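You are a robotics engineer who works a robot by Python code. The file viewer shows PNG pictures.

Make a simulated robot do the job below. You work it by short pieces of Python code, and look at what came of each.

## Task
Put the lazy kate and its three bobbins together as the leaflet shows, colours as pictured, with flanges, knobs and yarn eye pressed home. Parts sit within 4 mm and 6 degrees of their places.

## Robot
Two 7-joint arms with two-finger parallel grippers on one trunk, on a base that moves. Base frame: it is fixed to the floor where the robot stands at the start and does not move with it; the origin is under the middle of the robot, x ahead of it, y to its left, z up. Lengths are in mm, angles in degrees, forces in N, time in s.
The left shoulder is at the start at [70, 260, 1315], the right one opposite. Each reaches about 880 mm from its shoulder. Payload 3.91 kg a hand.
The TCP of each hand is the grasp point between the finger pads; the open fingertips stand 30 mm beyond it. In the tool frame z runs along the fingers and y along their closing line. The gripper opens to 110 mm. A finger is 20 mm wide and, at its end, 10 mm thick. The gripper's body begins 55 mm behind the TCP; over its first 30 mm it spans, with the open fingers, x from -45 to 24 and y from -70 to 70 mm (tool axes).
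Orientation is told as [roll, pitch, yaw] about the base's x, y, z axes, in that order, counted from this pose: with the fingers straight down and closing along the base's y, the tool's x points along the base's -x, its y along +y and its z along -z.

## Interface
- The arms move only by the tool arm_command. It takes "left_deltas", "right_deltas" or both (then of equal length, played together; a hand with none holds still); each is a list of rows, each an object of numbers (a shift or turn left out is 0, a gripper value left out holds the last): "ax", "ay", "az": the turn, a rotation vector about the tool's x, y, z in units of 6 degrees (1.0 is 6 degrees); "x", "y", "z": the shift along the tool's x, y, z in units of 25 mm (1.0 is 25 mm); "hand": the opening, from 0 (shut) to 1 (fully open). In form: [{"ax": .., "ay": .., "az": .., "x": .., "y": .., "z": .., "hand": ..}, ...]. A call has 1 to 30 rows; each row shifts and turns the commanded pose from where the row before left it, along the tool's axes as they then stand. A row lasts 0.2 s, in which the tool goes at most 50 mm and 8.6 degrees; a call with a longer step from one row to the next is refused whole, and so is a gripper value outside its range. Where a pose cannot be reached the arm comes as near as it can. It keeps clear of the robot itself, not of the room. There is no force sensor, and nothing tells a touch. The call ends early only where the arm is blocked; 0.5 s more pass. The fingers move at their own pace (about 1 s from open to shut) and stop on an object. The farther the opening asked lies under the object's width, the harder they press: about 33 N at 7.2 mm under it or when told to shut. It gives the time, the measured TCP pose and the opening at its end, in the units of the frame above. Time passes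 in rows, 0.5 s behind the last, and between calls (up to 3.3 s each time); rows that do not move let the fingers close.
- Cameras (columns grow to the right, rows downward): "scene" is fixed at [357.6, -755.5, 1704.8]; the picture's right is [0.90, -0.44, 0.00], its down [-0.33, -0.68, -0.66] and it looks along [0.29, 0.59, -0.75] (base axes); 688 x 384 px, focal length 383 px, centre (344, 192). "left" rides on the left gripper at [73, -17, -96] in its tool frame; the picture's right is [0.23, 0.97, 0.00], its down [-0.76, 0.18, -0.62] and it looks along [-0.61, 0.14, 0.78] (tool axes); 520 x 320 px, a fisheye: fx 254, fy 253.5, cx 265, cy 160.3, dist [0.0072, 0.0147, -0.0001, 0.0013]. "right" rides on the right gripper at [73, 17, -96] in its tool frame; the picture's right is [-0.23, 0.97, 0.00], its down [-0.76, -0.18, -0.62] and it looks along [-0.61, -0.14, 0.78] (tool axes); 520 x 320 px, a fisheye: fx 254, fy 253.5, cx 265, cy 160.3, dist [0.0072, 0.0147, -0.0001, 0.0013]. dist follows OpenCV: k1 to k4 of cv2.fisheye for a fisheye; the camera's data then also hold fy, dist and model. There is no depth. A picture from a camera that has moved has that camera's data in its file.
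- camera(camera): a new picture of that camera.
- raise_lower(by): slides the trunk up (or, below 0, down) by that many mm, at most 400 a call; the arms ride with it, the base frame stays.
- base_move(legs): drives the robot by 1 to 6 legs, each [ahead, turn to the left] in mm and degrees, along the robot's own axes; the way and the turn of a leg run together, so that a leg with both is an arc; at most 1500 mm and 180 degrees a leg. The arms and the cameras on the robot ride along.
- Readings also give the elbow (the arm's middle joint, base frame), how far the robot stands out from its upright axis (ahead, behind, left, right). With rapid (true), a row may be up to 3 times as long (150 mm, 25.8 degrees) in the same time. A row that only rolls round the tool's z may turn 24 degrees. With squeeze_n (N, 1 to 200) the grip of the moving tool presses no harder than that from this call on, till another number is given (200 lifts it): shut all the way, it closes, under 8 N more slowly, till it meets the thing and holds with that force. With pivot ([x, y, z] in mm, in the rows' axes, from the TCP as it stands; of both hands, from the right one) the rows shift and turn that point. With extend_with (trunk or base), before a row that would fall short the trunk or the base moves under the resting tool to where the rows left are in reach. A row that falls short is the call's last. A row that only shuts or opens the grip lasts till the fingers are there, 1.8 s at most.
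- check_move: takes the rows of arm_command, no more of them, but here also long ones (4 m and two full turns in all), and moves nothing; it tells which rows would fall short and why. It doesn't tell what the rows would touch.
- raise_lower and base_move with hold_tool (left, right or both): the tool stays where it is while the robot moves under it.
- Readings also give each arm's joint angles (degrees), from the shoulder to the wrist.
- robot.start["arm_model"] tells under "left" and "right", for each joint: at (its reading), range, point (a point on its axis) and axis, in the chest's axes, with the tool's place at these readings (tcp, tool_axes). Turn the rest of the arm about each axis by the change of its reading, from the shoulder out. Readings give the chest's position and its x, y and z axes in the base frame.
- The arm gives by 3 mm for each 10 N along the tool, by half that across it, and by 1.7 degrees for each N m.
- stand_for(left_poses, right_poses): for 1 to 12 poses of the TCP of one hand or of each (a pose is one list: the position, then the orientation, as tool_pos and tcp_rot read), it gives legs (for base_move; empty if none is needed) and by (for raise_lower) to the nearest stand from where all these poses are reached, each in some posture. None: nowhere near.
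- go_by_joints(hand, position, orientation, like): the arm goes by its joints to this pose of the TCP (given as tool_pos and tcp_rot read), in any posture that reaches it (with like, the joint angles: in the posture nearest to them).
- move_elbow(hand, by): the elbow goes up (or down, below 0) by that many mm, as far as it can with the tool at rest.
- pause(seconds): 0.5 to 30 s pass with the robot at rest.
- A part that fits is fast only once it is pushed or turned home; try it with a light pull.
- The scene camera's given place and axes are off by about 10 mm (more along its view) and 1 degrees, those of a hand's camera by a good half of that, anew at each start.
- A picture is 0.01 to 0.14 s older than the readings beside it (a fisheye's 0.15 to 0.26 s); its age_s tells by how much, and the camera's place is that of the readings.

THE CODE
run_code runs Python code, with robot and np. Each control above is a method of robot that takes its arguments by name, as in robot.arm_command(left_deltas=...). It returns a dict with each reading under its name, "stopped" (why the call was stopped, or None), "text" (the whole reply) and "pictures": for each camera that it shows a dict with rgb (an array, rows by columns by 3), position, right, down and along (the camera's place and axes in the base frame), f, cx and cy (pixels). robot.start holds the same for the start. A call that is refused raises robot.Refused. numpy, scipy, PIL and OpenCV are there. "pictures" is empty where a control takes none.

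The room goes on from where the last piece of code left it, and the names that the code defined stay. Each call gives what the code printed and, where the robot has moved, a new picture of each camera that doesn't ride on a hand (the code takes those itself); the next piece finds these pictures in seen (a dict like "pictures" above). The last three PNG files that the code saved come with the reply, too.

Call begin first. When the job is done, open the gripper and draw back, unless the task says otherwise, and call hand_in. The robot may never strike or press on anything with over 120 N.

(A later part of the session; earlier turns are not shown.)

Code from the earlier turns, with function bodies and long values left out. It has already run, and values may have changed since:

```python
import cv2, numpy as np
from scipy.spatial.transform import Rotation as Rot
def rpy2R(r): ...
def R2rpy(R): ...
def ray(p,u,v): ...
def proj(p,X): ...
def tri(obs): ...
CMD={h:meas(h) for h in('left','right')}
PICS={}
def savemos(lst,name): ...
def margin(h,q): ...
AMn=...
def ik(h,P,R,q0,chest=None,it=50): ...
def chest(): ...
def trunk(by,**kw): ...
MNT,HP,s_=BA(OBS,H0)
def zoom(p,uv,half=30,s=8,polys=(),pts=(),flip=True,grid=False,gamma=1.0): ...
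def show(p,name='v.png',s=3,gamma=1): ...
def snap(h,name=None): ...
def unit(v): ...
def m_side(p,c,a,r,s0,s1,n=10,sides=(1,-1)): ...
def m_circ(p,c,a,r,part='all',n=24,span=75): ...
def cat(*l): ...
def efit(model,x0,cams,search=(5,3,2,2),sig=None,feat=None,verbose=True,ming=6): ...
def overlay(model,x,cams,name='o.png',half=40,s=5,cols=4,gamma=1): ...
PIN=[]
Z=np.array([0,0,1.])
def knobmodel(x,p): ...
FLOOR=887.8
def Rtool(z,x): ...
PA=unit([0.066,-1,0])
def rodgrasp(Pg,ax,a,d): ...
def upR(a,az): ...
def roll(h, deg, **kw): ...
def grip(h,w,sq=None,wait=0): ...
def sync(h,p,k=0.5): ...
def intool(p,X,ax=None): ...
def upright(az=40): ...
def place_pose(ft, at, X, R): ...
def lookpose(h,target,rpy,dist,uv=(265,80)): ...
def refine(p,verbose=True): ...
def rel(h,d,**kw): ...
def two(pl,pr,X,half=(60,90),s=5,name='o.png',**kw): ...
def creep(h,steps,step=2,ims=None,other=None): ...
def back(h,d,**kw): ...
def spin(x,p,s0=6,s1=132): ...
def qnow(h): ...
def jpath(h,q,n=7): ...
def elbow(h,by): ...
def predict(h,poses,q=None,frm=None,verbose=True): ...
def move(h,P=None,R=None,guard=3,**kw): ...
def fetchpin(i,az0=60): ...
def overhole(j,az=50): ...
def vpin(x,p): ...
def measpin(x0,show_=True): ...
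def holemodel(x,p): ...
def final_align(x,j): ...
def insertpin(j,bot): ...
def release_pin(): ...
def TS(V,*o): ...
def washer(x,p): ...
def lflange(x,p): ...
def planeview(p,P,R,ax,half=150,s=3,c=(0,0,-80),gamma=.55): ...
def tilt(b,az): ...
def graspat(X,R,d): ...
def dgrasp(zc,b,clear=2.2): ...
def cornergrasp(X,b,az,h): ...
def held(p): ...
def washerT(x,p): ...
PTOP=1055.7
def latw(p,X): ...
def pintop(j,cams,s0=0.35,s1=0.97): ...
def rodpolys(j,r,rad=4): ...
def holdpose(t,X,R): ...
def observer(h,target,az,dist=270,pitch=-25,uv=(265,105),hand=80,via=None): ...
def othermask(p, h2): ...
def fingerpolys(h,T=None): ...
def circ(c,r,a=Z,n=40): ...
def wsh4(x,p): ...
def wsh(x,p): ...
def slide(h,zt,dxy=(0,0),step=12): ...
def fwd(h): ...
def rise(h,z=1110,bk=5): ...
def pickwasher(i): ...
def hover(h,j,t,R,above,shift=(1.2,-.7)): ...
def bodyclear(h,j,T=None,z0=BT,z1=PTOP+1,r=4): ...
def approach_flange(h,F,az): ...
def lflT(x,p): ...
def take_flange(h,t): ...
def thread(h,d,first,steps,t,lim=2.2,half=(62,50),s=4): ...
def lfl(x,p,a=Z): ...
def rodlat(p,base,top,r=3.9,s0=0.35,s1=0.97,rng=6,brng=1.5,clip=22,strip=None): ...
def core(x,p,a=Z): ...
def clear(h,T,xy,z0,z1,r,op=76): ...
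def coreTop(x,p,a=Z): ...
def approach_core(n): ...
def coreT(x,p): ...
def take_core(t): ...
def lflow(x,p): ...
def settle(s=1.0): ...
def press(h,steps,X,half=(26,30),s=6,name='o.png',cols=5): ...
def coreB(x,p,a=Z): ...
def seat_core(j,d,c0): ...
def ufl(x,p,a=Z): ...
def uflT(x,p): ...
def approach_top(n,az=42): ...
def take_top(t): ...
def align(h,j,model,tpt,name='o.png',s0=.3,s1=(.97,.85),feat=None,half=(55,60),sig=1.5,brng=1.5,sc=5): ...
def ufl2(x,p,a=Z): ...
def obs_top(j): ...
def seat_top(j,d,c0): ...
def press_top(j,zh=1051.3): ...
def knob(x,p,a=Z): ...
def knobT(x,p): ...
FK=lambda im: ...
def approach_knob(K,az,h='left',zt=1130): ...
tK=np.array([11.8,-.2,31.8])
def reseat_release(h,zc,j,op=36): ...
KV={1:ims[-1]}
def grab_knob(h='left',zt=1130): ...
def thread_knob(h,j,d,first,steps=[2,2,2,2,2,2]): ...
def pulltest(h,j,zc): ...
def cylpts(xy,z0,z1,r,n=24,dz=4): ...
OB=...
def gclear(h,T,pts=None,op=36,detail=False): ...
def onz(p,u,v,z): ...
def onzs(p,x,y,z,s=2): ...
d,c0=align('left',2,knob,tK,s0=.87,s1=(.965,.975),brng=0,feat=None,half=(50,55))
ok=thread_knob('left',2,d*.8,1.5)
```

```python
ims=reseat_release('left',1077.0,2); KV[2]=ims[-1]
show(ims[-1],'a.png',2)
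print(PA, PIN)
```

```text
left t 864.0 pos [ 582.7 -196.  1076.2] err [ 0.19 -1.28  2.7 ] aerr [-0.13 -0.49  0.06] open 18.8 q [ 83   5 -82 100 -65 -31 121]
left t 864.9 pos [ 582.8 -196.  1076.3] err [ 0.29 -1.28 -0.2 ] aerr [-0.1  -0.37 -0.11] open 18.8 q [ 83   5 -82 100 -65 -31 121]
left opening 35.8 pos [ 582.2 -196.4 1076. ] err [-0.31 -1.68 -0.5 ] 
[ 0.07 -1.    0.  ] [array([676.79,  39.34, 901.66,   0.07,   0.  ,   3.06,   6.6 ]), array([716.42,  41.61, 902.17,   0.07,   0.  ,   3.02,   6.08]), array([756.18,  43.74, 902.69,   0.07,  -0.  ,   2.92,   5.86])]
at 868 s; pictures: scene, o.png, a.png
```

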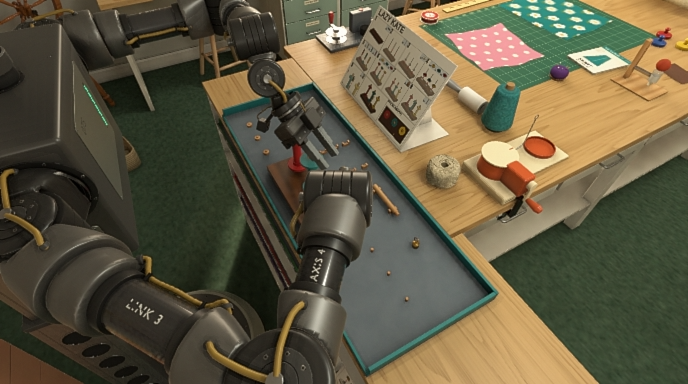

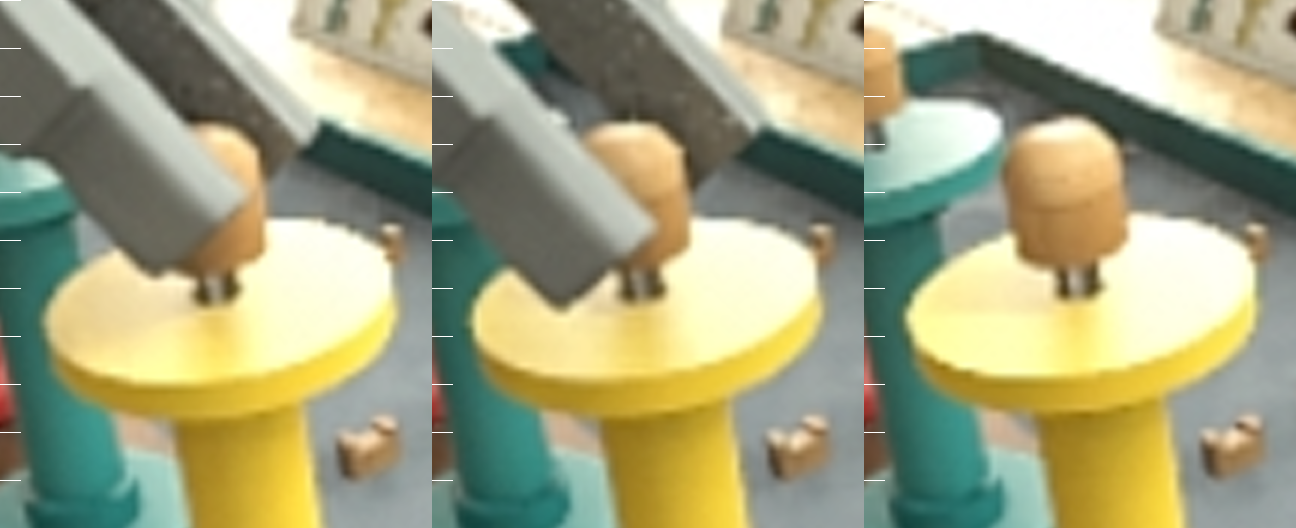

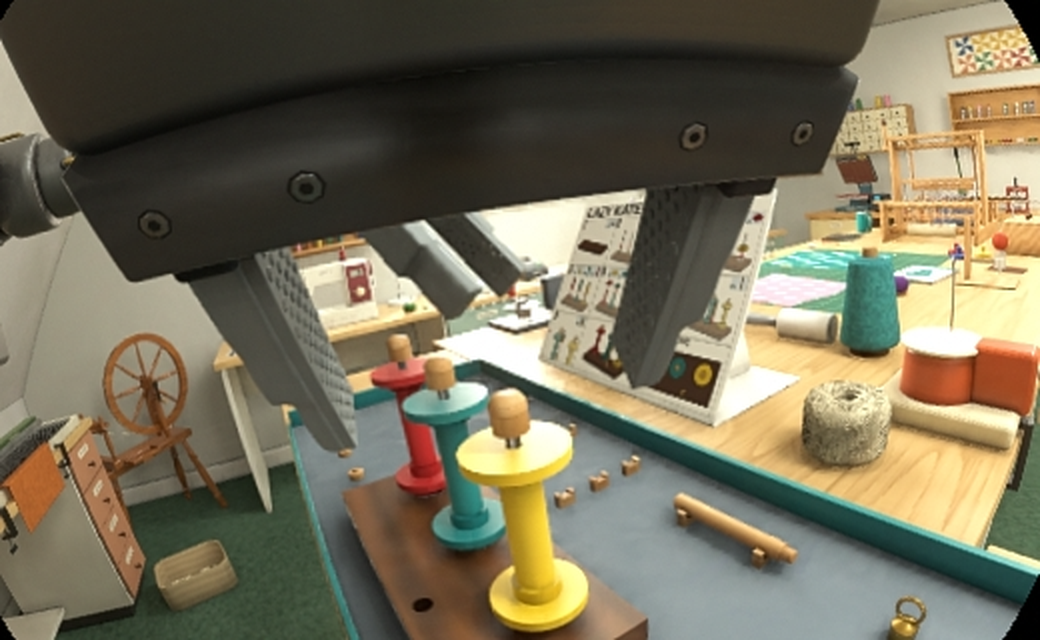

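```python
PB=np.array([750.3,-147.7,902.])
print(chest())
EY=np.array([751.9,-355.3,FLOOR]); EYP=cylpts(EY,FLOOR,FLOOR+45,11)
stands=[(0,1400),(0,1296),(0,1250),(30,1400),(30,1300),(57,1400),(57,1335),(57,1280)]
def marg(h,P,R,q0):
    out=[]
    for dx,cz in stands:
        ch=chest()+[dx,0,0]; ch[2]=cz
        q,e=ik(h,P,R,q0,ch); out.append((int(margin(h,q).min()) if e<1 else -int(e),int(q[6])))
    return out,q.round()
print(stands)
for a in (35,45):
    Pg,Rg=rodgrasp(PB+PA*75,PA,a,22)
    print('pick',a,marg('right',Pg,Rg,[70,30,-95,70,-40,0,-120]),gclear('right',(Pg,Rg),EYP,op=28),gclear('right',(Pg,Rg),op=28))
    ftp=Rg.T@(PB-Pg); atp=Rg.T@PA
    for az in (30,45,60,75):
        P,R=place_pose(ftp,atp,HP[3]-[0,0,18],upR(a,az))
        print('  place',az,P,marg('right',P,R,[90,45,-95,125,-50,-10,100]),min(gclear('right',(P+[0,0,z],R),op=28) for z in (0,20,40,60,80,100,140)))
for az in (30,45,60,75):
    Pg,R,tF=cornergrasp(EY+[0,0,12],40,az,9.8); print('eye',az,marg('right',Pg,R,[70,30,-95,70,-40,0,60]),gclear('right',(Pg,R)))
    P=holdpose(tK,np.r_[HP[3][:2],1008],R); print('   place',marg('right',P,R,[90,45,-95,125,-50,-10,100]),gclear('right',(P,R)))
```

```text
[  54.   -92.6 1297.2]
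[(0, 1400), (0, 1296), (0, 1250), (30, 1400), (30, 1300), (57, 1400), (57, 1335), (57, 1280)]
pick 35 ([(-27, -108), (15, -127), (21, -132), (6, -113), (29, -137), (26, -137), (33, -138), (35, -136)], array([  84.,   21., -110.,   58.,  -44.,   34., -136.])) 36.7 98.0
  place 30 [ 508.71 -166.95  985.29] ([(25, 42), (11, 72), (6, 150), (22, 27), (6, 165), (19, 13), (1, 170), (1, 118)], array([  70.,   30., -108.,  143.,  -29.,  -85.,  119.])) 17.9
  place 45 [ 511.57 -170.68  985.29] ([(27, 56), (13, 79), (8, 98), (23, 49), (9, 73), (20, 42), (10, 53), (3, 79)], array([ 51.,  43., -85., 141., -19., -61.,  79.])) 19.2
  place 60 [ 515.31 -173.55  985.29] ([(32, 58), (18, 74), (14, 85), (27, 55), (14, 72), (23, 51), (14, 62), (7, 76)], array([ 60.,  48., -91., 136., -20., -39.,  76.])) 17.8
  place 75 [ 519.65 -175.35  985.29] ([(38, 54), (25, 68), (21, 75), (33, 53), (20, 67), (29, 51), (20, 60), (14, 70)], array([ 65.,  49., -93., 130., -25., -18.,  71.])) 0.0
pick 45 ([(-40, -114), (16, -117), (24, -129), (-14, -115), (30, -136), (24, -131), (33, -138), (34, -137)], array([  80.,   23., -109.,   55.,  -38.,   42., -137.])) 19.0 101.5
  place 30 [ 510.85 -165.72  988.23] ([(24, 86), (12, 158), (0, 171), (20, 78), (-4, -176), (17, 57), (0, -139), (0, -128)], array([ 108.,  -22., -147.,  144.,  -70.,  -71., -129.])) 17.6
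  place 45 [ 513.32 -168.94  988.23] ([(26, 78), (14, 112), (10, 126), (22, 74), (9, 115), (18, 69), (9, 99), (3, 130)], array([  84.,   30., -110.,  141.,  -44.,  -58.,  131.])) 19.1
  place 60 [ 516.54 -171.41  988.23] ([(30, 71), (18, 92), (14, 102), (25, 69), (13, 93), (21, 67), (13, 84), (7, 100)], array([ 75.,  41., -98., 137., -38., -40., 101.])) 11.0
  place 75 [ 520.29 -172.96  988.23] ([(36, 63), (24, 78), (21, 85), (31, 62), (19, 79), (27, 62), (18, 73), (12, 84)], array([ 75.,  44., -96., 131., -37., -22.,  85.])) 0.0
eye 30 ([(57, 74), (48, 83), (43, 88), (60, 75), (49, 85), (61, 76), (54, 83), (47, 89)], array([ 66.,  48., -85.,  94., -37., -21.,  90.])) 124.5
   place ([(20, 141), (0, 172), (-3, 175), (15, 156), (0, -172), (-7, 179), (2, -159), (-2, -171)], array([ 127.,  -12., -147.,  144.,  -25.,  -54., -172.])) 13.2
eye 45 ([(50, 62), (47, 70), (43, 74), (57, 64), (48, 72), (58, 65), (52, 70), (47, 75)], array([ 69.,  48., -87.,  88., -37.,  -6.,  76.])) 140.3
   place ([(21, 107), (11, 135), (9, 143), (16, 110), (6, 142), (12, 114), (4, 142), (0, 153)], array([ 108.,   19., -123.,  144.,  -43.,  -47.,  154.])) 15.3
eye 60 ([(34, 51), (44, 56), (41, 59), (49, 51), (45, 58), (54, 52), (49, 57), (44, 62)], array([ 72.,  46., -91.,  79., -39.,  10.,  62.])) 151.8
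   place ([(25, 89), (15, 110), (13, 117), (19, 91), (10, 114), (15, 92), (8, 110), (3, 123)], array([  94.,   34., -105.,  140.,  -47.,  -33.,  123.])) 16.3
eye 75 ([(-7, 72), (39, 43), (38, 45), (30, 42), (41, 44), (44, 39), (44, 43), (40, 47)], array([ 77.,  41., -98.,  68., -43.,  26.,  48.])) 154.5
   place ([(30, 75), (21, 91), (19, 98), (24, 77), (15, 94), (20, 78), (13, 91), (9, 101)], array([ 89.,  39., -98., 135., -45., -18., 102.])) 12.1
at 868 s; pictures: none, as the robot has not moved
```

```python
move('left',[600,80,1230],tilt(30,-60),hand=80)
rel('right',[0,0,60],verbose=False)
move('right',[640,-300,1210],tilt(15,60),hand=60)
trunk(-47)
EV=[]
for az,dist,pit in ((50,210,-25),(10+15,210,-30),(90,210,-25)):
    R=rpy2R([0,pit,az]); P=lookpose('right',EY+[0,0,20],R,dist,(265,90)); print(az,P,gclear('right',(P,R),op=60),predict('right',[(P,R)],verbose=False))
```

```text
left t 869.9 pos [ 600.4   77.8 1231.3] err [ 0.4 -2.2  1.3] aerr [ 0.  -0.2  0.2] open 79.9 q [109  40 -85 108 -72  14 105]
right t 873.1 pos [ 642.6 -301.4 1208.6] err [ 2.6 -1.4 -1.4] aerr [-0.05 -0.08 -0.13] open 59.8 q [ 116   31 -103   90  -75   22   92]
chest [52.5, -91.2, 1251.3] None [-761.0, 179.0]
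50 [ 718.14 -385.04  991.19] 137.6 22.015804185923898
25 [ 702.3  -370.99  986.99] 111.0 22.292827739039424
90 [ 745.16 -399.78  991.19] 177.1 16.658476487367437
at 874 s; pictures: scene
```

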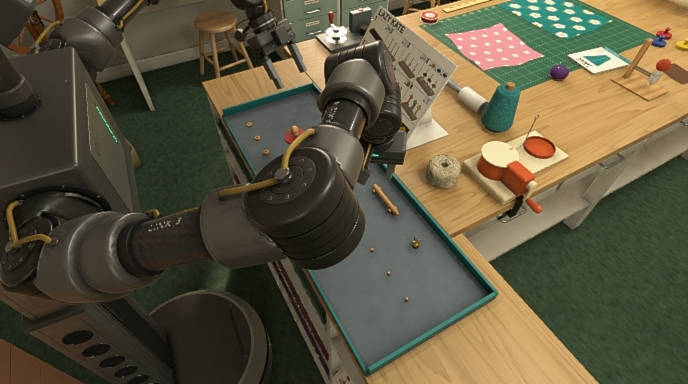

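```python
move('right',[690,-370,1130],tilt(25,40),verbose=False)
for az,dist,pit in ((25,210,-30),(58,210,-28),(88,210,-28)):
    R=rpy2R([0,pit,az]); P=lookpose('right',EY+[0,0,20],R,dist,(265,90)); move('right',P,R,hold=2); settle(.6); EV.append(snap('right'))
savemos([[zoom(p,proj(p,EY+[0,0,20]),(30,38),9,gamma=.8) for p in EV]],'o.png')
show(EV[1],'a.png',2)
```

```text
right t 877.5 pos [ 702.4 -371.8  987. ] err [ 0.1  -0.81  0.01] aerr [-0.08  0.18  0.2 ] open 59.8 q [  95   43 -106   93  -50   -9  113]
right t 880.5 pos [ 720.4 -392.9  986.9] err [ 0.07  0.2  -1.84] aerr [ 0.31  0.12 -0.06] open 59.8 q [  95   40 -110   74  -48   19   73]
right t 882.5 pos [ 743.2 -404.9  987.2] err [-0.26 -1.08 -1.54] aerr [ 0.4  -0.1   0.35] open 59.8 q [  96   24 -129   43  -47   55   38]
at 883 s; pictures: scene, o.png, a.png
```

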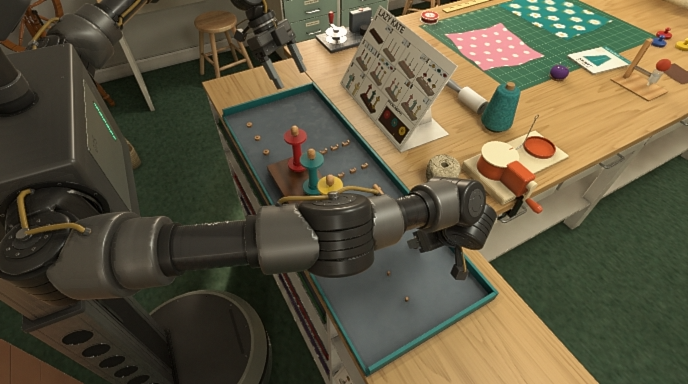

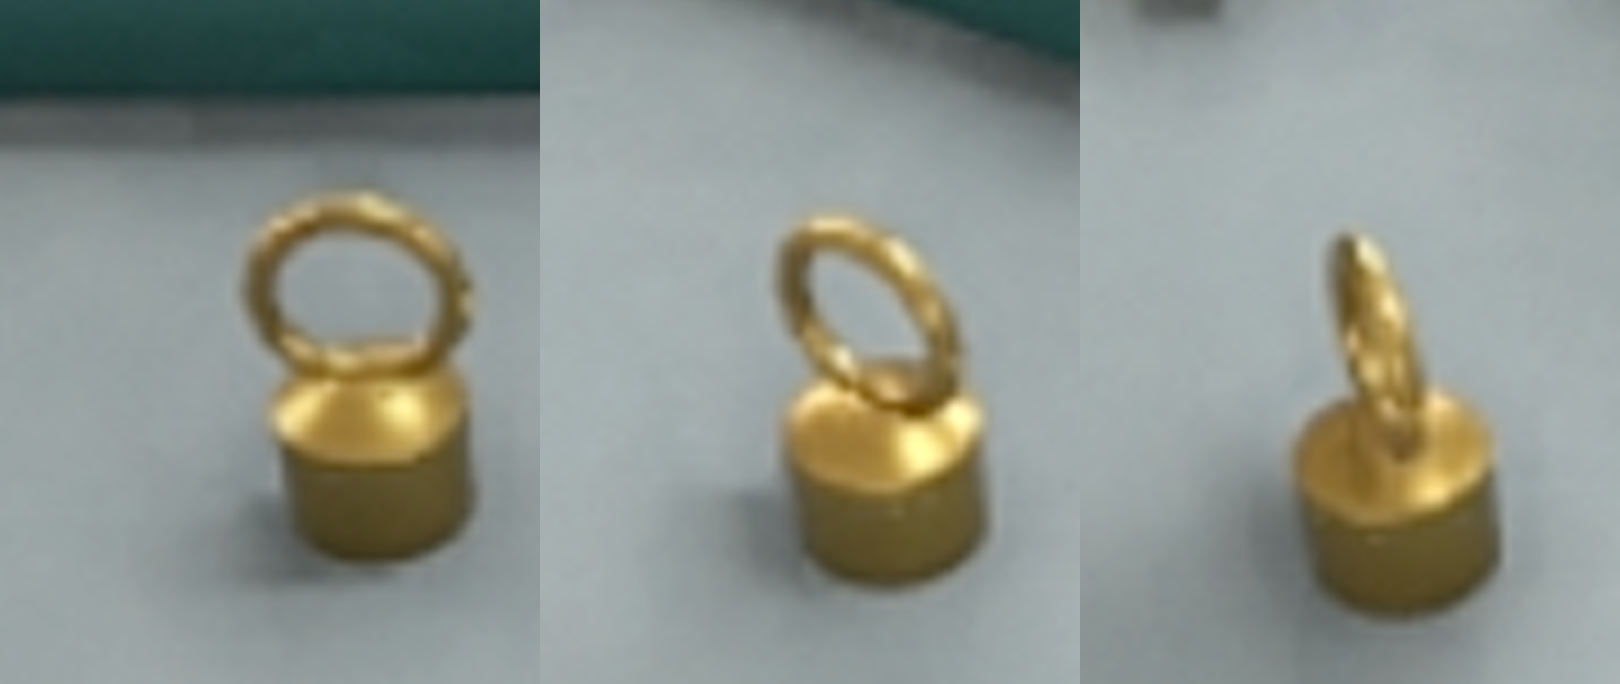

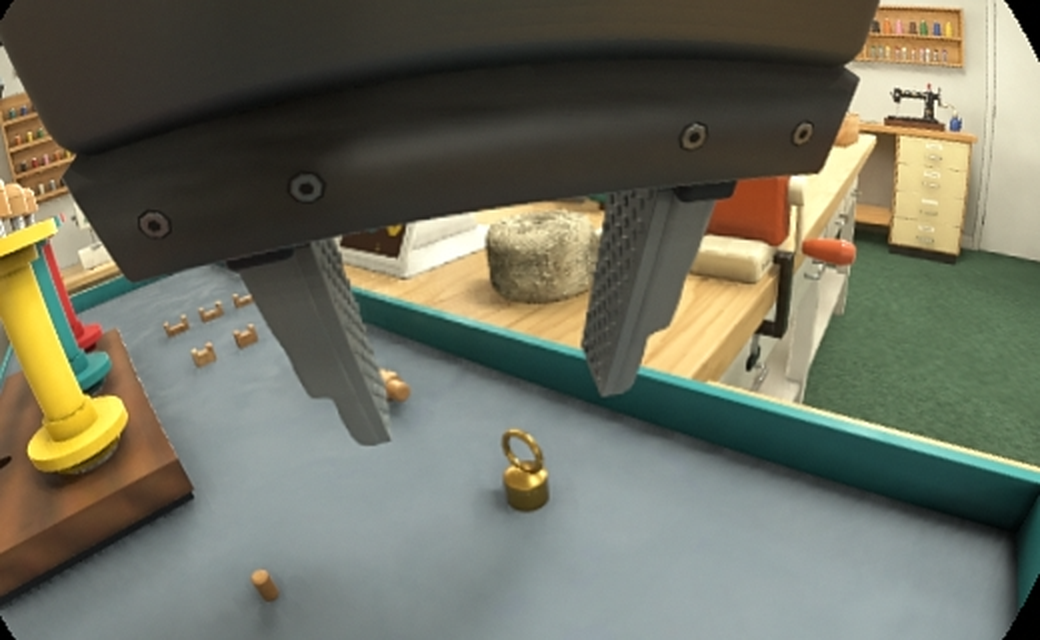

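```python
def m_torus(p,c,n,a,Rm,rw,th):
    # silhouette points of a ring (centre c, normal n, up a)
    b=np.cross(a,n); th=np.radians(np.array(th,float))[:,None]; rad=np.sin(th)*b+np.cos(th)*a; T=np.cos(th)*b-np.sin(th)*a
    C=c+Rm*rad; v=p['position']-C; w=np.cross(T,v); w/=np.linalg.norm(w,axis=1)[:,None]
    return np.vstack([C+rw*w,C-rw*w]),np.vstack([T,T])
def eyeM(x,p):
    c=x[:3]; n=np.array([np.cos(x[3]),np.sin(x[3]),0])
    return cat(m_side(p,c,Z,x[4],1.5,10,6),m_circ(p,c,Z,x[4],'near',20,70),m_torus(p,c+Z*x[5],n,Z,x[6],x[7],np.linspace(-100,100,17)))
def px(i,x,y): 
    uv=proj(EV[i],EY+[0,0,20]); return (EV[i],uv[0]-((x-540*i)/9-30),uv[1]-(y/9-38))
def tri3(*obs):
    A=np.zeros((3,3)); b=np.zeros(3)
    for p,u,v in obs:
        d=ray(p,u,v); M=np.eye(3)-np.outer(d,d); A+=M; b+=M@p['position']
    return np.linalg.solve(A,b)
rc=tri3(px(0,358,282),px(1,868,310),px(2,1378,335)); cb=tri3(px(0,382,505),px(1,893,525),px(2,1403,548)); ctp=tri3(px(0,370,405),px(1,882,430),px(2,1395,455)); print(rc,cb,ctp)
x0=np.r_[cb,np.radians(4),8.5,rc[2]-cb[2],8,1.3]
xe=efit(eyeM,x0,EV,search=(2,1.5,1.2,1),sig=[3,3,2,.2,1,3,2,.3],feat=FK); print('az',np.degrees(xe[3]))
overlay(eyeM,xe,EV,half=(28,32),s=10)
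```

```text
[ 752.78 -363.56  914.72] [ 752.45 -363.29  888.36] [ 752.89 -363.23  900.29]
fit [ 752.77 -363.37  888.1     0.05    8.37   25.32    8.8     1.38] n [56, 55, 45] med px 0.36
az 2.8447979006886115
at 883 s; pictures: o.png
```

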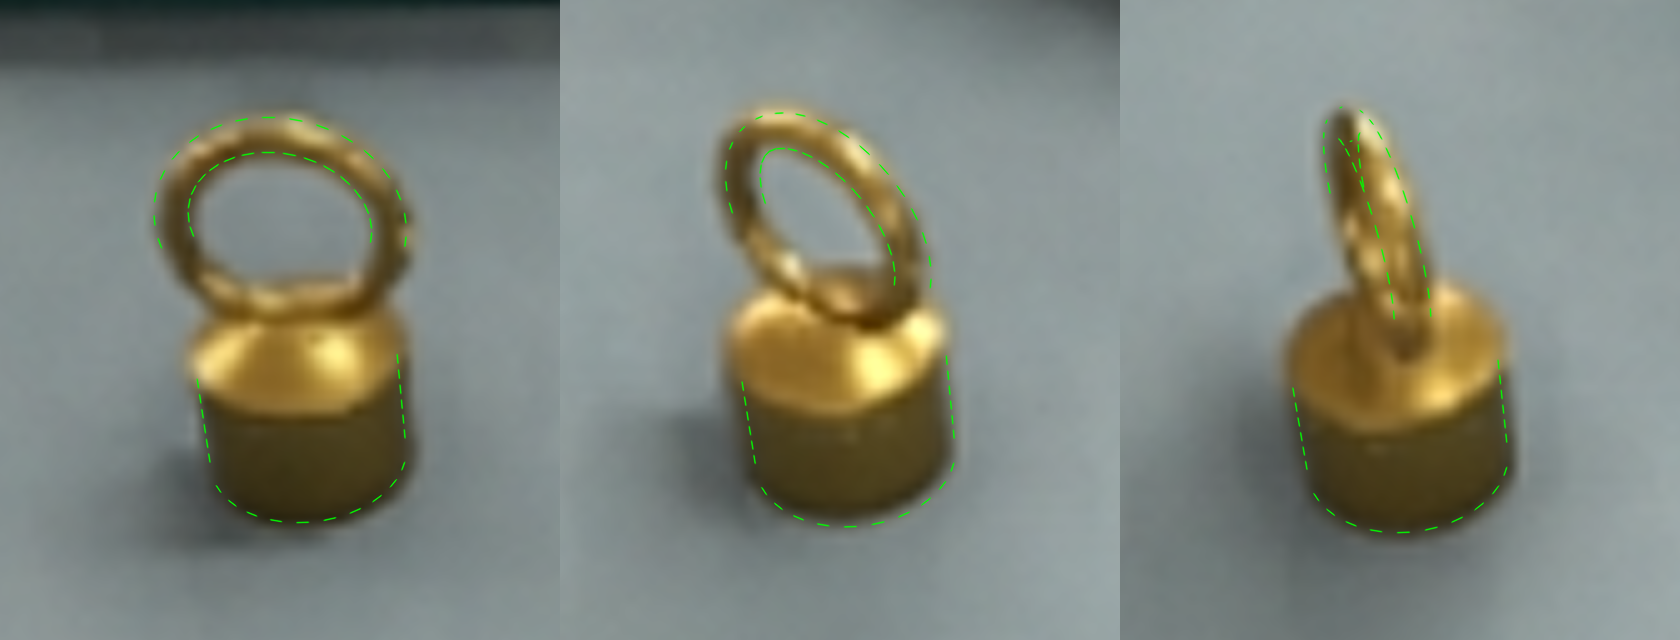

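```python
EY=np.array([752.7,-363.3,FLOOR]); EYP=cylpts(EY,FLOOR,FLOOR+38,11)
PM=PB+PA*60; QV=[]
for az,dist,pit in ((70,235,-15),(40,240,-12)):
    R=rpy2R([0,pit,az]); P=lookpose('right',PM,R,dist,(265,70)); P0,Ra=CMD['right']
    print(az,P,gclear('right',(P,R),op=100),predict('right',[(P,R)],verbose=False))
```

```text
70 [ 739.29 -233.88 1022.29] 53.6 24.661143937696828
40 [ 730.84 -220.09 1028.01] 59.9 20.883530262594412
at 883 s; pictures: none, as the robot has not moved
```

```python
rel('right',[0,0,35],hand=105,verbose=False)
for az,dist,pit in ((70,235,-15),(40,240,-12)):
    R=rpy2R([0,pit,az]); P=lookpose('right',PM,R,dist,(265,70)); move('right',P,R,hold=2); settle(.6); QV.append(snap('right'))
savemos([[zoom(p,proj(p,PM),(80,62),5,gamma=.9,pts=[PB,PB+PA*121]) for p in QV]],'o.png')
```

```text
right t 886.0 pos [ 740.  -233.1 1020.5] err [ 0.71  0.78 -1.79] aerr [ 0.09 -0.03  0.1 ] open 104.9 q [ 100   12 -114   55  -62   26   70]
right t 888.0 pos [ 731.3 -220.2 1028.3] err [ 0.46 -0.11  0.29] aerr [0.31 0.39 0.2 ] open 104.9 q [  99   11 -105   59  -71   12  101]
at 889 s; pictures: scene, o.png
```

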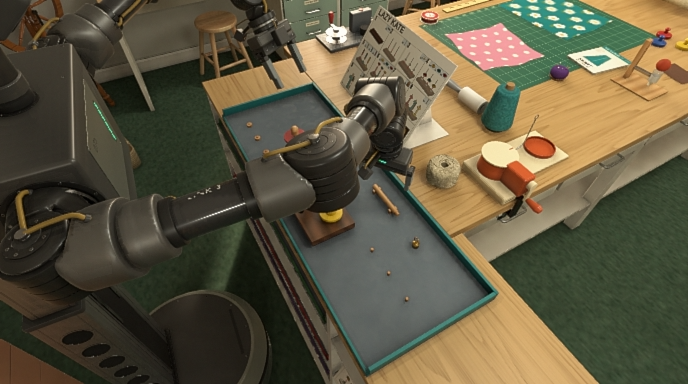

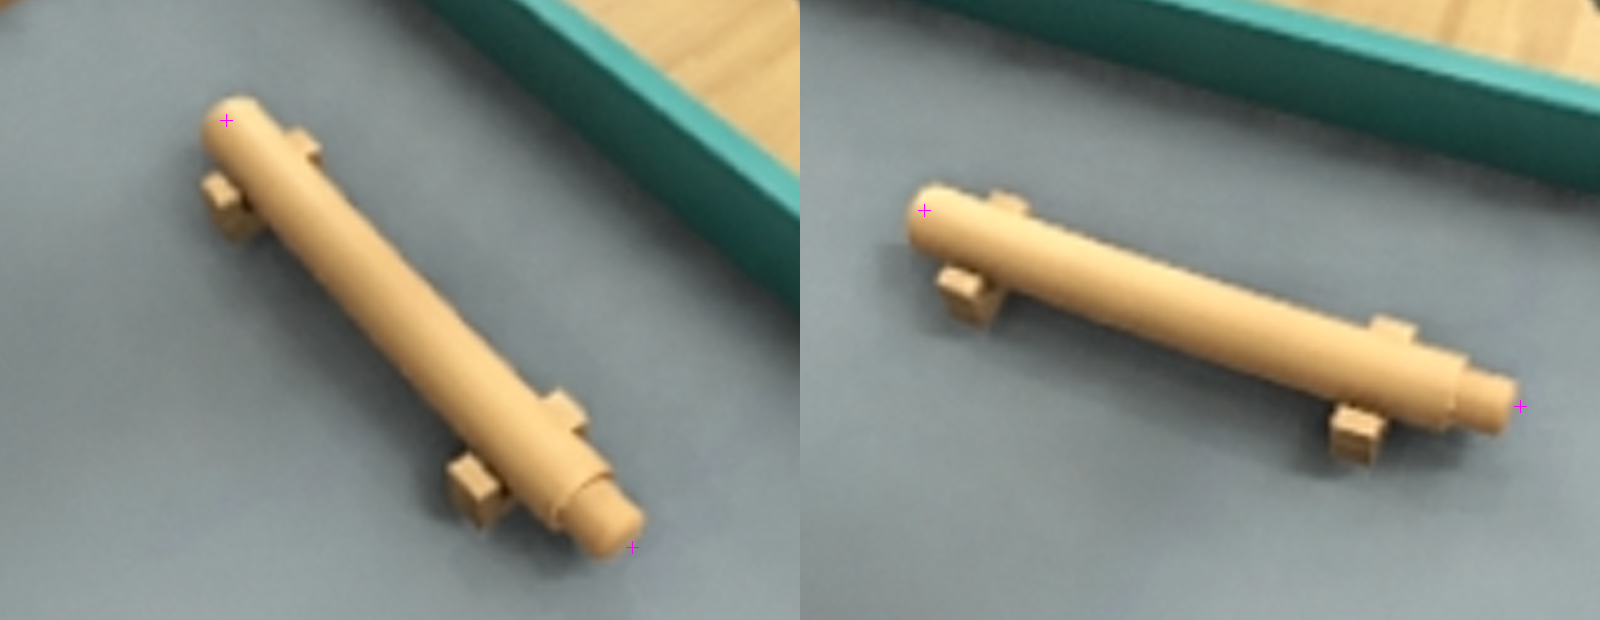

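```python
def postM(x,p):
    c=x[:3]; a=unit([x[3],-1,x[4]]); r,L,rs,Ls=x[5:9]; v=p['position']-c
    parts=[m_side(p,c,a,r,24,86,12),m_side(p,c,a,r,2,8,2),m_side(p,c,a,rs,L+3,L+Ls-1.5,3)]
    if v@a>0: parts+=[m_circ(p,c,a,r-.6,'near',14,65),m_circ(p,c+a*(L+Ls),a,rs-.5,'far',12,60)]
    return cat(*parts)
xp=efit(postM,np.r_[PB,.066,0,6.75,108,5,10],QV,search=(3,2,1.5,1),sig=[3,3,2,.02,.01,.6,3,.7,2],feat=FK)
overlay(postM,xp,QV,half=(75,55),s=6)
def qx(i,x,y):
    uv=proj(QV[i],PM); return (QV[i],uv[0]-((x-800*i)/5-80),uv[1]-(y/5-62))
for nm,(a_,b_) in dict(c1=((220,184),(960,277)),c2=((473,472),(1358,420))).items():
    X=tri3(qx(0,*a_),qx(1,*b_)); print(nm,X,(X-xp[:3])@PA)
```

```text
fit [ 751.07 -146.47  899.12    0.06    0.01    7.04  109.55    5.05   10.64] n [47, 47] med px 0.27
c1 [ 740.73 -162.87  902.36] 15.682595364896104
c2 [ 745.41 -242.59  902.56] 95.54211719671157
at 889 s; pictures: o.png
```

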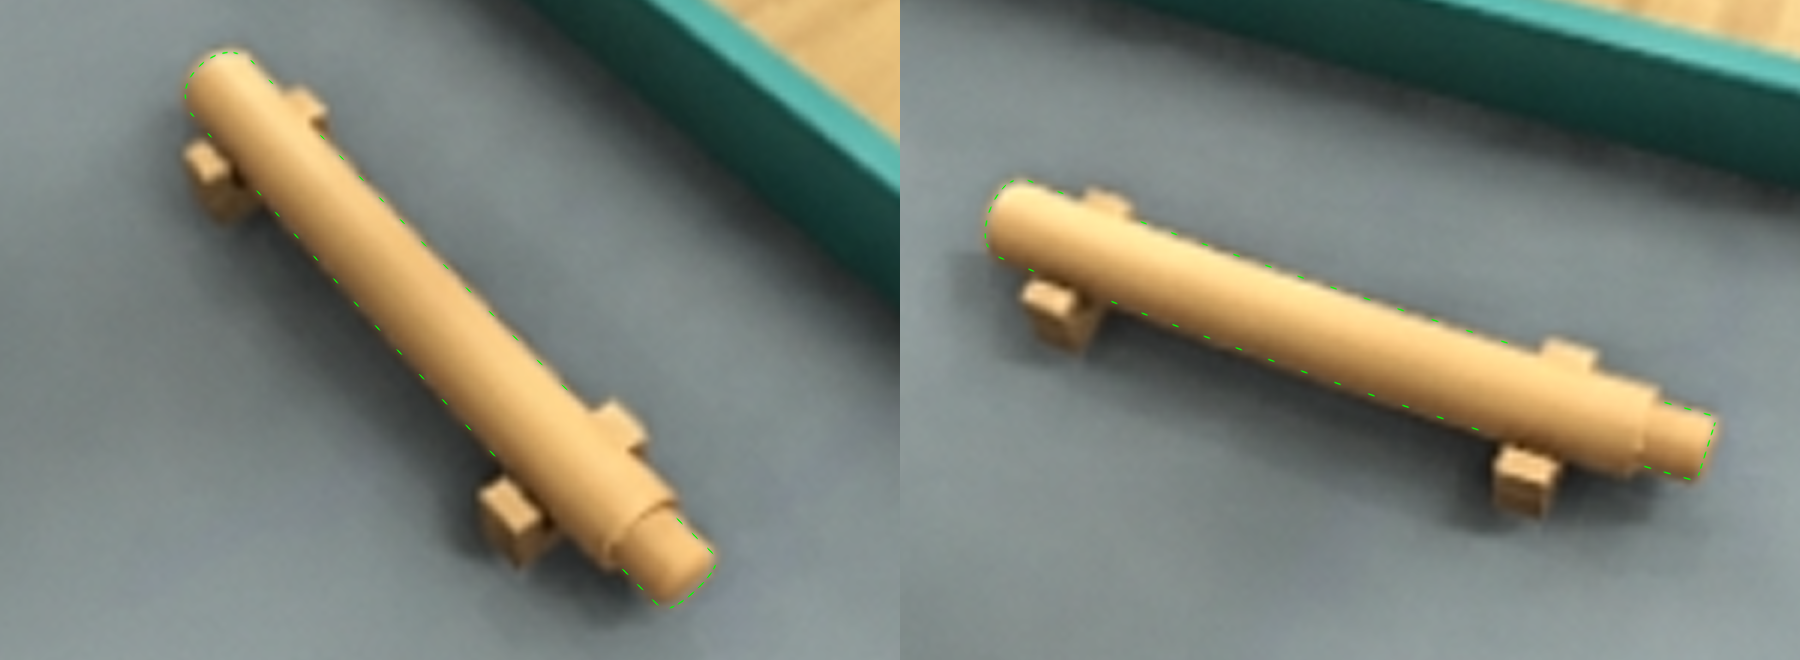

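```python
xp2=efit(postM,xp,QV+[PICS['k3']],search=(2,1.5,1),sig=[3,3,2,.02,.005,.6,3,.7,2],feat=FK)
PB=np.r_[xp2[:2],900.3]; PAp=unit([xp2[3],-1,0]); print(PB,PAp)
move('right',[710,-290,1105],[0,0,60],hand=30)
roll('right',-(274-60))
Pg,Rg=rodgrasp(PB+PAp*70,PAp,35,24.5)
print(Pg,R2rpy(Rg),gclear('right',(Pg,Rg),EYP,op=30))
predict('right',[(Pg+[0,-30,130],Rg),(Pg+[0,0,45],Rg),(Pg,Rg)])
```

```text
fit [ 750.76 -147.41  900.53    0.06    0.01    7.01  109.05    5.24   10.42] n [47, 47, 30] med px 0.33
[ 750.76 -147.41  900.3 ] [ 0.06 -1.    0.  ]
right t 890.1 pos [ 711.9 -290.6 1104.4] err [ 1.9 -0.6 -0.6] aerr [0.2  0.35 0.1 ] open 30.1 q [ 114    8 -128   57  -74   39   77]
right roll [ 710.9 -291.2 1103.7] [-0.1, 0.0, -85.8] [ 116.    7. -134.   60.  -66.   42. -132.]
[ 755.56 -231.32  920.37] [  0.    35.   -86.73] 50.7
 pred [ 755.56 -261.32 1050.37] [ 100.   15. -123.   45.  -46.   57. -133.] worst margin 19
 pred [ 755.56 -231.32  965.37] [  91.   11. -123.   40.  -40.   53. -131.] worst margin 24
 pred [ 755.56 -231.32  920.37] [  86.    9. -125.   35.  -36.   54. -131.] worst margin 22
at 893 s; pictures: scene
```

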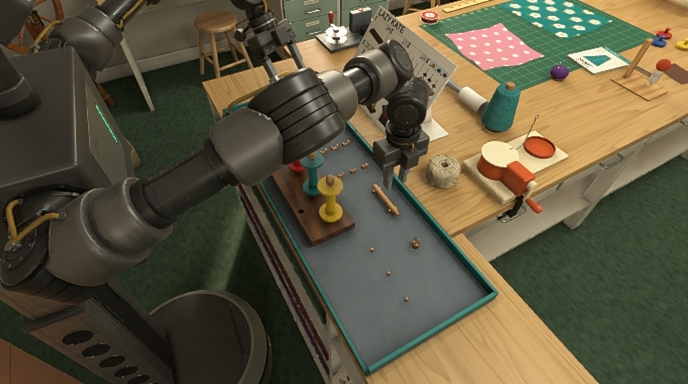

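```python
def shp(p,x,y,s=2): return (p,519.5-(x+.5)/s,319.5-(y+.5)/s)
TW,err=tri([shp(KV[2],847,420),shp(EV[1],547,255)]); print('twine',TW,err,'radius',43/2/254*np.linalg.norm(TW-KV[2]['position']))
TWP=cylpts(TW,880,TW[2]+40,48)
print(gclear('right',(Pg,Rg),TWP,op=30,detail=True))
if gclear('right',(Pg,Rg),TWP,op=30)>25:
    move('right',Pg+[0,-30,130],Rg,verbose=False)
    move('right',Pg+[0,0,45],Rg,hold=2); settle(.8); p=snap('right'); sync('right',p,.7)
    def postS(x,p):
        c=x[:3]; a=unit([x[3],-1,0]); return cat(m_side(p,c,a,7,26,88,14),m_side(p,c,a,7,2,8,2))
    xs=efit(postS,np.r_[PB,PAp[0]],[p],search=(3,2,1.5),sig=[2,.1,.5,.02],feat=FK); print('lateral',xs[0]-PB[0]+70*(xs[3]-PAp[0]))
    overlay(postS,xs,[p],half=(90,100),s=4)
```

```text
twine [ 962.98 -188.67  909.13] [0.33, 0.39] radius 48.3634837890936
[114. 155. 154. 155. 176. 131. 177.]
right t 895.6 pos [ 756.9 -232.6  964.7] err [ 1.34 -1.28 -0.67] aerr [ 0.09  0.17 -0.16] open 30.1 q [  91   11 -122   39  -41   54 -132]
fit [ 750.37 -147.41  900.25    0.06] n [32] med px 0.06
lateral 0.07374563784778804
at 896 s; pictures: scene, o.png
```

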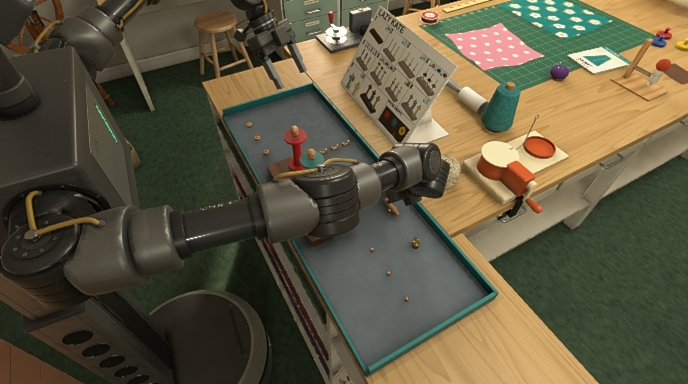

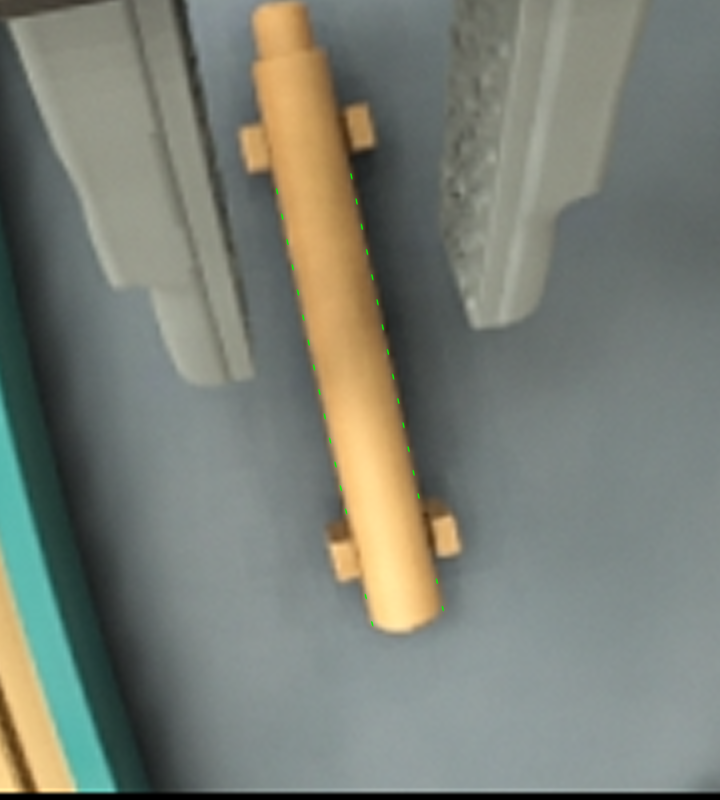

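```python
move('right',Pg+[0,0,9],Rg,step=15,hold=2); p=snap('right'); sync('right',p,.4)
move('right',Pg,step=4,hold=2); settle(.6); p1=snap('right')
xs=efit(postS,np.r_[PB,PAp[0]],[p1],search=(3,2,1.5),sig=[2,.1,.5,.02],feat=FK); ft,at=intool(p1,xs[:3],unit([xs[3],-1,0])); print(ft,at,'grasp pt',ft+at*70)
w=grip('right',0,sq=200,wait=2); assert 11<w<15
move('right',Pg+[0,0,10],step=4,verbose=False); move('right',Pg+[0,0,40],step=10,hold=2); p3=snap('right')
savemos([[zoom(p,proj(held(p),np.array([30,0,45.])),(80,100),4) for p in (p1,p3)]],'o.png')
```

```text
right t 897.4 pos [ 756.2 -230.4  929.4] err [0.64 0.92 0.03] aerr [ 0.19  0.17 -0.16] open 30.1 q [  87    9 -123   34  -41   54 -134]
right t 898.5 pos [ 754.8 -230.3  920.6] err [-0.76  1.02  0.23] aerr [-0.06  0.2  -0.16] open 30.1 q [  86    9 -123   33  -40   54 -134]
fit [ 749.69 -147.41  900.13    0.06] n [32] med px 0.09
[57.05 -0.87 64.87] [-0.82  0.01 -0.57] grasp pt [-0.25 -0.21 24.67]
right opening 12.2 pos [ 756.6 -231.7  920.5] err [ 1.04 -0.38  0.13] 
right t 902.4 pos [ 754.2 -231.9  959. ] err [-1.36 -0.58 -1.37] aerr [0.04 0.12 0.38] open 12.2 q [  91   11 -122   38  -43   53 -134]
at 902 s; pictures: scene, o.png
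```

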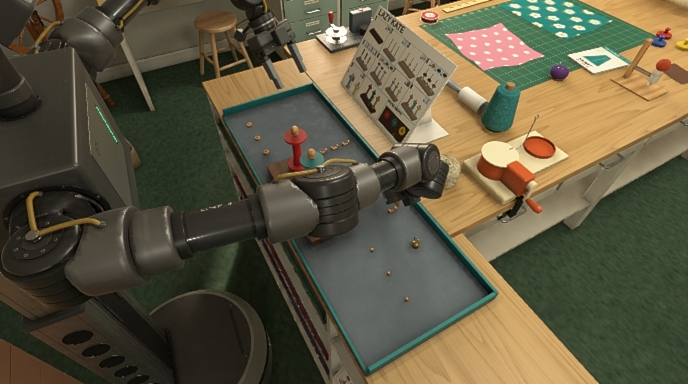

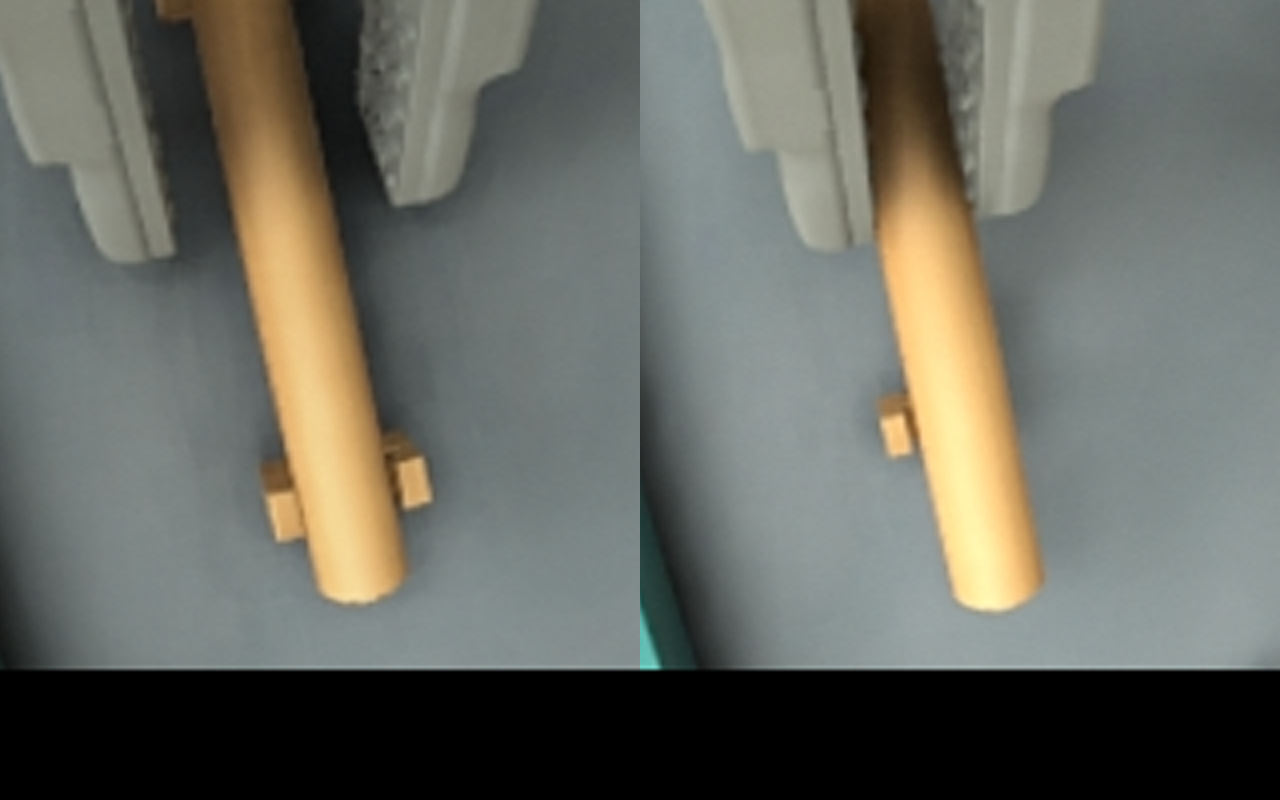

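```python
ft=np.array([57.2,0,64.8]); at=unit([-.819,0,-.574])
move('right',Pg+[-10,-30,130],verbose=False)
trunk(150)
move('right',[690,-310,1190],[0,0,-86],verbose=False)
roll('right',274-50)
def pathclear(h,poses,op,rod=None,frm=None):
    P0,Ra=frm or CMD[h]; out=[]
    for P,R in poses:
        R=rpy2R(R) if np.shape(R)==(3,) else R; P=np.array(P,float); rv=Rot.from_matrix(R@Ra.T).as_rotvec(); m=[]; m2=[]
        for s in np.linspace(0,1,15):
            T=(P0+(P-P0)*s,Rot.from_rotvec(rv*s).as_matrix()@Ra); m.append(gclear(h,T,op=op))
            if rod is not None:
                X=rod@T[1].T+T[0]; m2.append(np.linalg.norm(OB[:,None]-X[None],axis=2).min())
        out.append((min(m),round(min(m2)) if m2 else None)); P0,Ra=P,R
    return out
rod=ft+np.linspace(0,120,13)[:,None]*at
Ph,Rh=place_pose(ft,at,HP[3]+[0,0,14],upR(35,45)); print(Ph)
route=[(np.array([560,-320,1130.]),Rh),(np.array([495,-250,1070.]),Rh),(Ph+[-12,-12,25],Rh),(Ph,Rh)]
print(pathclear('right',route,14,rod)); predict('right',route)
for az,pit in ((-45,-35),(-55,-35),(-65,-35),(-55,-45),(-70,-45)):
    R=rpy2R([0,pit,az]); P=lookpose('left',HP[3]+[0,0,10],R,235,(265,110)); print(az,pit,P,gclear('left',(P,R),op=80),predict('left',[(P+[0,0,100],R),(P,R)],verbose=False))
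```

```text
chest [52.9, -91.5, 1401.3] None [-911.0, 29.0]
right roll [ 688.  -308.9 1191.1] [0.1, 0.1, 49.9] [ 107.   16. -119.   68.  -74.   24.   91.]
[ 510.01 -172.25 1013.7 ]
[(88.5, 73), (47.6, 51), (25.7, 50), (28.6, 50)]
 pred [ 560. -320. 1130.] [  77.   64. -103.  126.  -14.  -22.   82.] worst margin 18
 pred [ 495. -250. 1070.] [  59.   56. -102.  132.    0.  -39.   68.] worst margin 12
 pred [ 498.01 -184.25 1038.7 ] [ 52.  44. -98. 126.   3. -46.  63.] worst margin 15
 pred [ 510.01 -172.25 1013.7 ] [ 49.  41. -97. 120.   4. -44.  61.] worst margin 24
-45 -35 [448.37 -95.58 999.66] 68.8 7.821880152931499
-55 -35 [460.35 -83.34 999.66] 55.4 13.111848746700133
-65 -35 [474.27 -73.37 999.66] 36.4 16.56429648755376
-55 -45 [453.83 -74.03 981.55] 57.7 10.332028347450517
-70 -45 [477.95 -58.65 981.55] 24.9 16.959330470946128
at 911 s; pictures: scene
```

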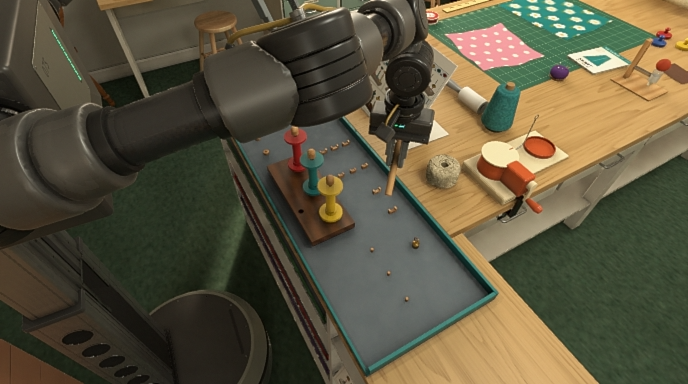

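```python
for P,R in route[:3]: move('right',P,R)
move('right',Ph,Rh,hold=2,step=12); settle(.8); pr=snap('right'); show(pr,'a.png',2)
print(AMn['right']['rg'].T)
```

```text
right t 913.5 pos [ 558.5 -318.6 1131.8] err [-1.5  1.4  1.8] aerr [-0.01  0.09 -0.12] open 12.1 q [  79   64 -105  126  -13  -22   82]
right t 915.4 pos [ 494.6 -248.2 1070. ] err [-0.4  1.8  0. ] aerr [-0.12  0.12 -0.4 ] open 12.1 q [  64   56 -108  132    3  -40   68]
right t 916.5 pos [ 498.1 -183.6 1039.7] err [0.09 0.65 1.  ] aerr [-0.08  0.16 -0.32] open 12.1 q [  58   44 -107  127    8  -47   65]
right t 917.6 pos [ 511.  -172.9 1016.3] err [ 0.99 -0.65  2.6 ] aerr [-0.04  0.21 -0.14] open 12.1 q [  57   40 -107  121   10  -44   64]
[[ -66.  -23. -147.    2.  -84. -115. -172.]
 [ 170.  147.  147.  144.   84.  115.  172.]]
at 918 s; pictures: scene, a.png
```

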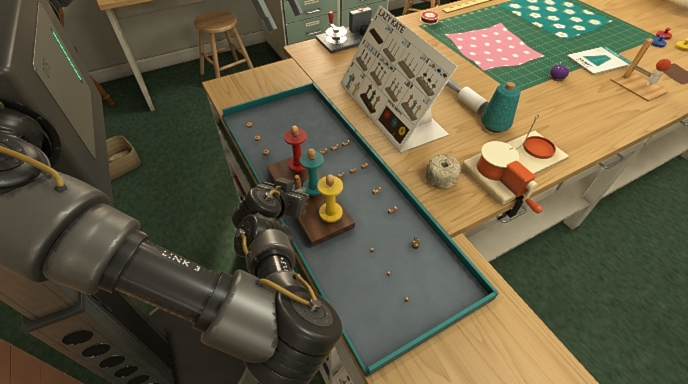

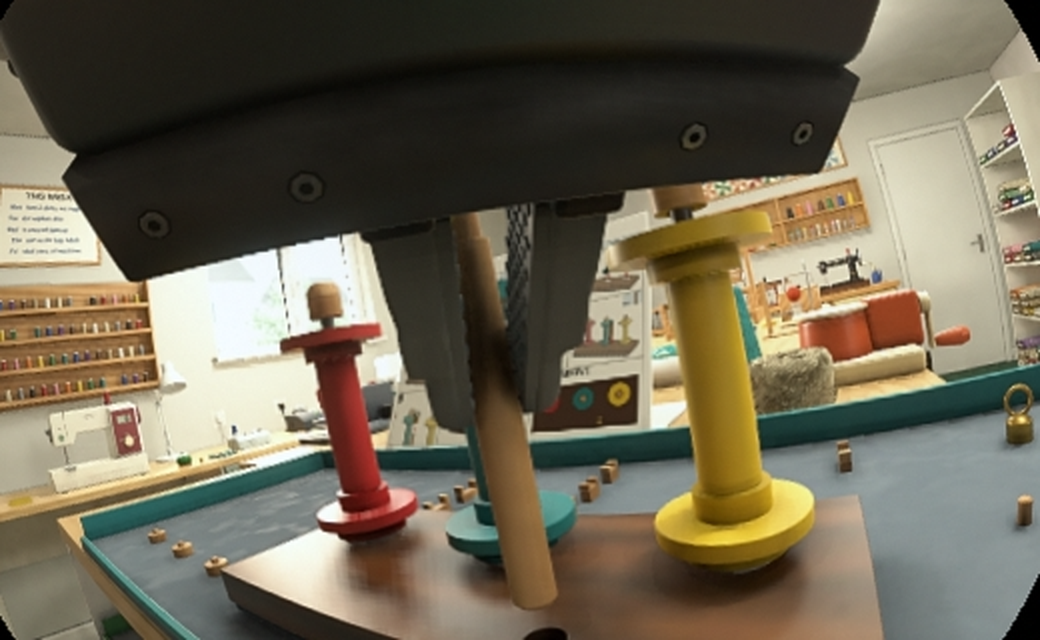

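```python
sync('right',pr,.6)
def handpts(h,T,op):
    P,R=T; sy=-17 if h=='left' else 17
    boxes=[([-24,-57,-100],[25,57,-54]),([-45,-17,-96],[0,17,-54]),([-36,-36,-160],[36,36,-100]),([30,sy-15,-128],[94,sy+15,-96]),([-50,-50,-330],[50,50,-150]),([-11,op/2,-55],[11,op/2+16,30]),([-11,-op/2-16,-55],[11,-op/2,30])]
    return np.vstack([np.array(np.meshgrid(*[np.linspace(a[i],b[i],6) for i in range(3)])).reshape(3,-1).T for a,b in boxes])@R.T+P
Rl=rpy2R([0,-38,-60]); Pl=lookpose('left',HP[3]+[0,0,5],Rl,260,(265,90))
rt=[(Pl+[0,30,170],Rl),(Pl,Rl)]
print(Pl,pathclear('left',rt,80),gclear('left',(Pl,Rl),handpts('right',CMD['right'],14),op=80),gclear('left',(Pl,Rl),handpts('right',(Ph-[0,0,32],Rh),30),op=80)); w=predict('left',rt)
if w>10:
    for P,R in rt: move('left',P,R,hand=80)
    settle(1.2); pl=snap('left'); show(pl,'a.png',2)
```

```text
[ 459.76  -62.26 1018.01] [(104.9, None), (40.5, None)] 64.6 52.3
 pred [ 459.76  -32.26 1188.01] [ 103.   28. -107.  140.  -48.  -29.  133.] worst margin 4
 pred [ 459.76  -62.26 1018.01] [  70.   28. -106.  123.  -34.  -43.   98.] worst margin 8
at 918 s; pictures: none, as the robot has not moved
```

```python
print(CMD['left'][0],qnow('left'))
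best=None
for via in ([520,30,1170],[540,0,1150],[520,-10,1140],[540,-30,1140],[500,-20,1130]):
    rt=[(np.array(via,float),Rl),(Pl+[0,0,40],Rl),(Pl,Rl)]
    c=min(a for a,b in pathclear('left',rt,80)); w=predict('left',rt,verbose=False); print(via,c,w)
    if c>25 and (best is None or w>best[0]): best=(w,rt)
if best and best[0]>=9:
    for P,R in best[1]: move('left',P,R,hand=80)
    settle(1.2); pl=snap('left'); show(pl,'a.png',2)
```

```text
[ 600.1   78.7 1331.8] [109.6  40.5 -85.7 108.2 -71.   13.5 105.2]
[520, 30, 1170] 28.2 12.900436260378797
[540, 0, 1150] 14.7 16.245848258096586
[520, -10, 1140] 19.9 15.518369957671496
[540, -30, 1140] 17.0 16.23574246370923
[500, -20, 1130] 27.9 14.001597203202948
left t 920.2 pos [ 501.7  -18.9 1131.5] err [1.7 1.1 1.5] aerr [ 0.07 -0.32  0.05] open 79.9 q [ 82  35 -91 130 -55 -29 114]
left t 921.3 pos [ 460.7  -62.4 1059.9] err [ 0.94 -0.14  1.89] aerr [ 0.07 -0.32  0.05] open 79.9 q [ 70  27 -96 128 -50 -43 109]
left t 922.2 pos [ 460.3  -61.8 1019.4] err [0.54 0.46 1.39] aerr [ 0.16 -0.27 -0.05] open 79.9 q [ 64  29 -97 123 -41 -44  96]
at 923 s; pictures: scene, a.png
```

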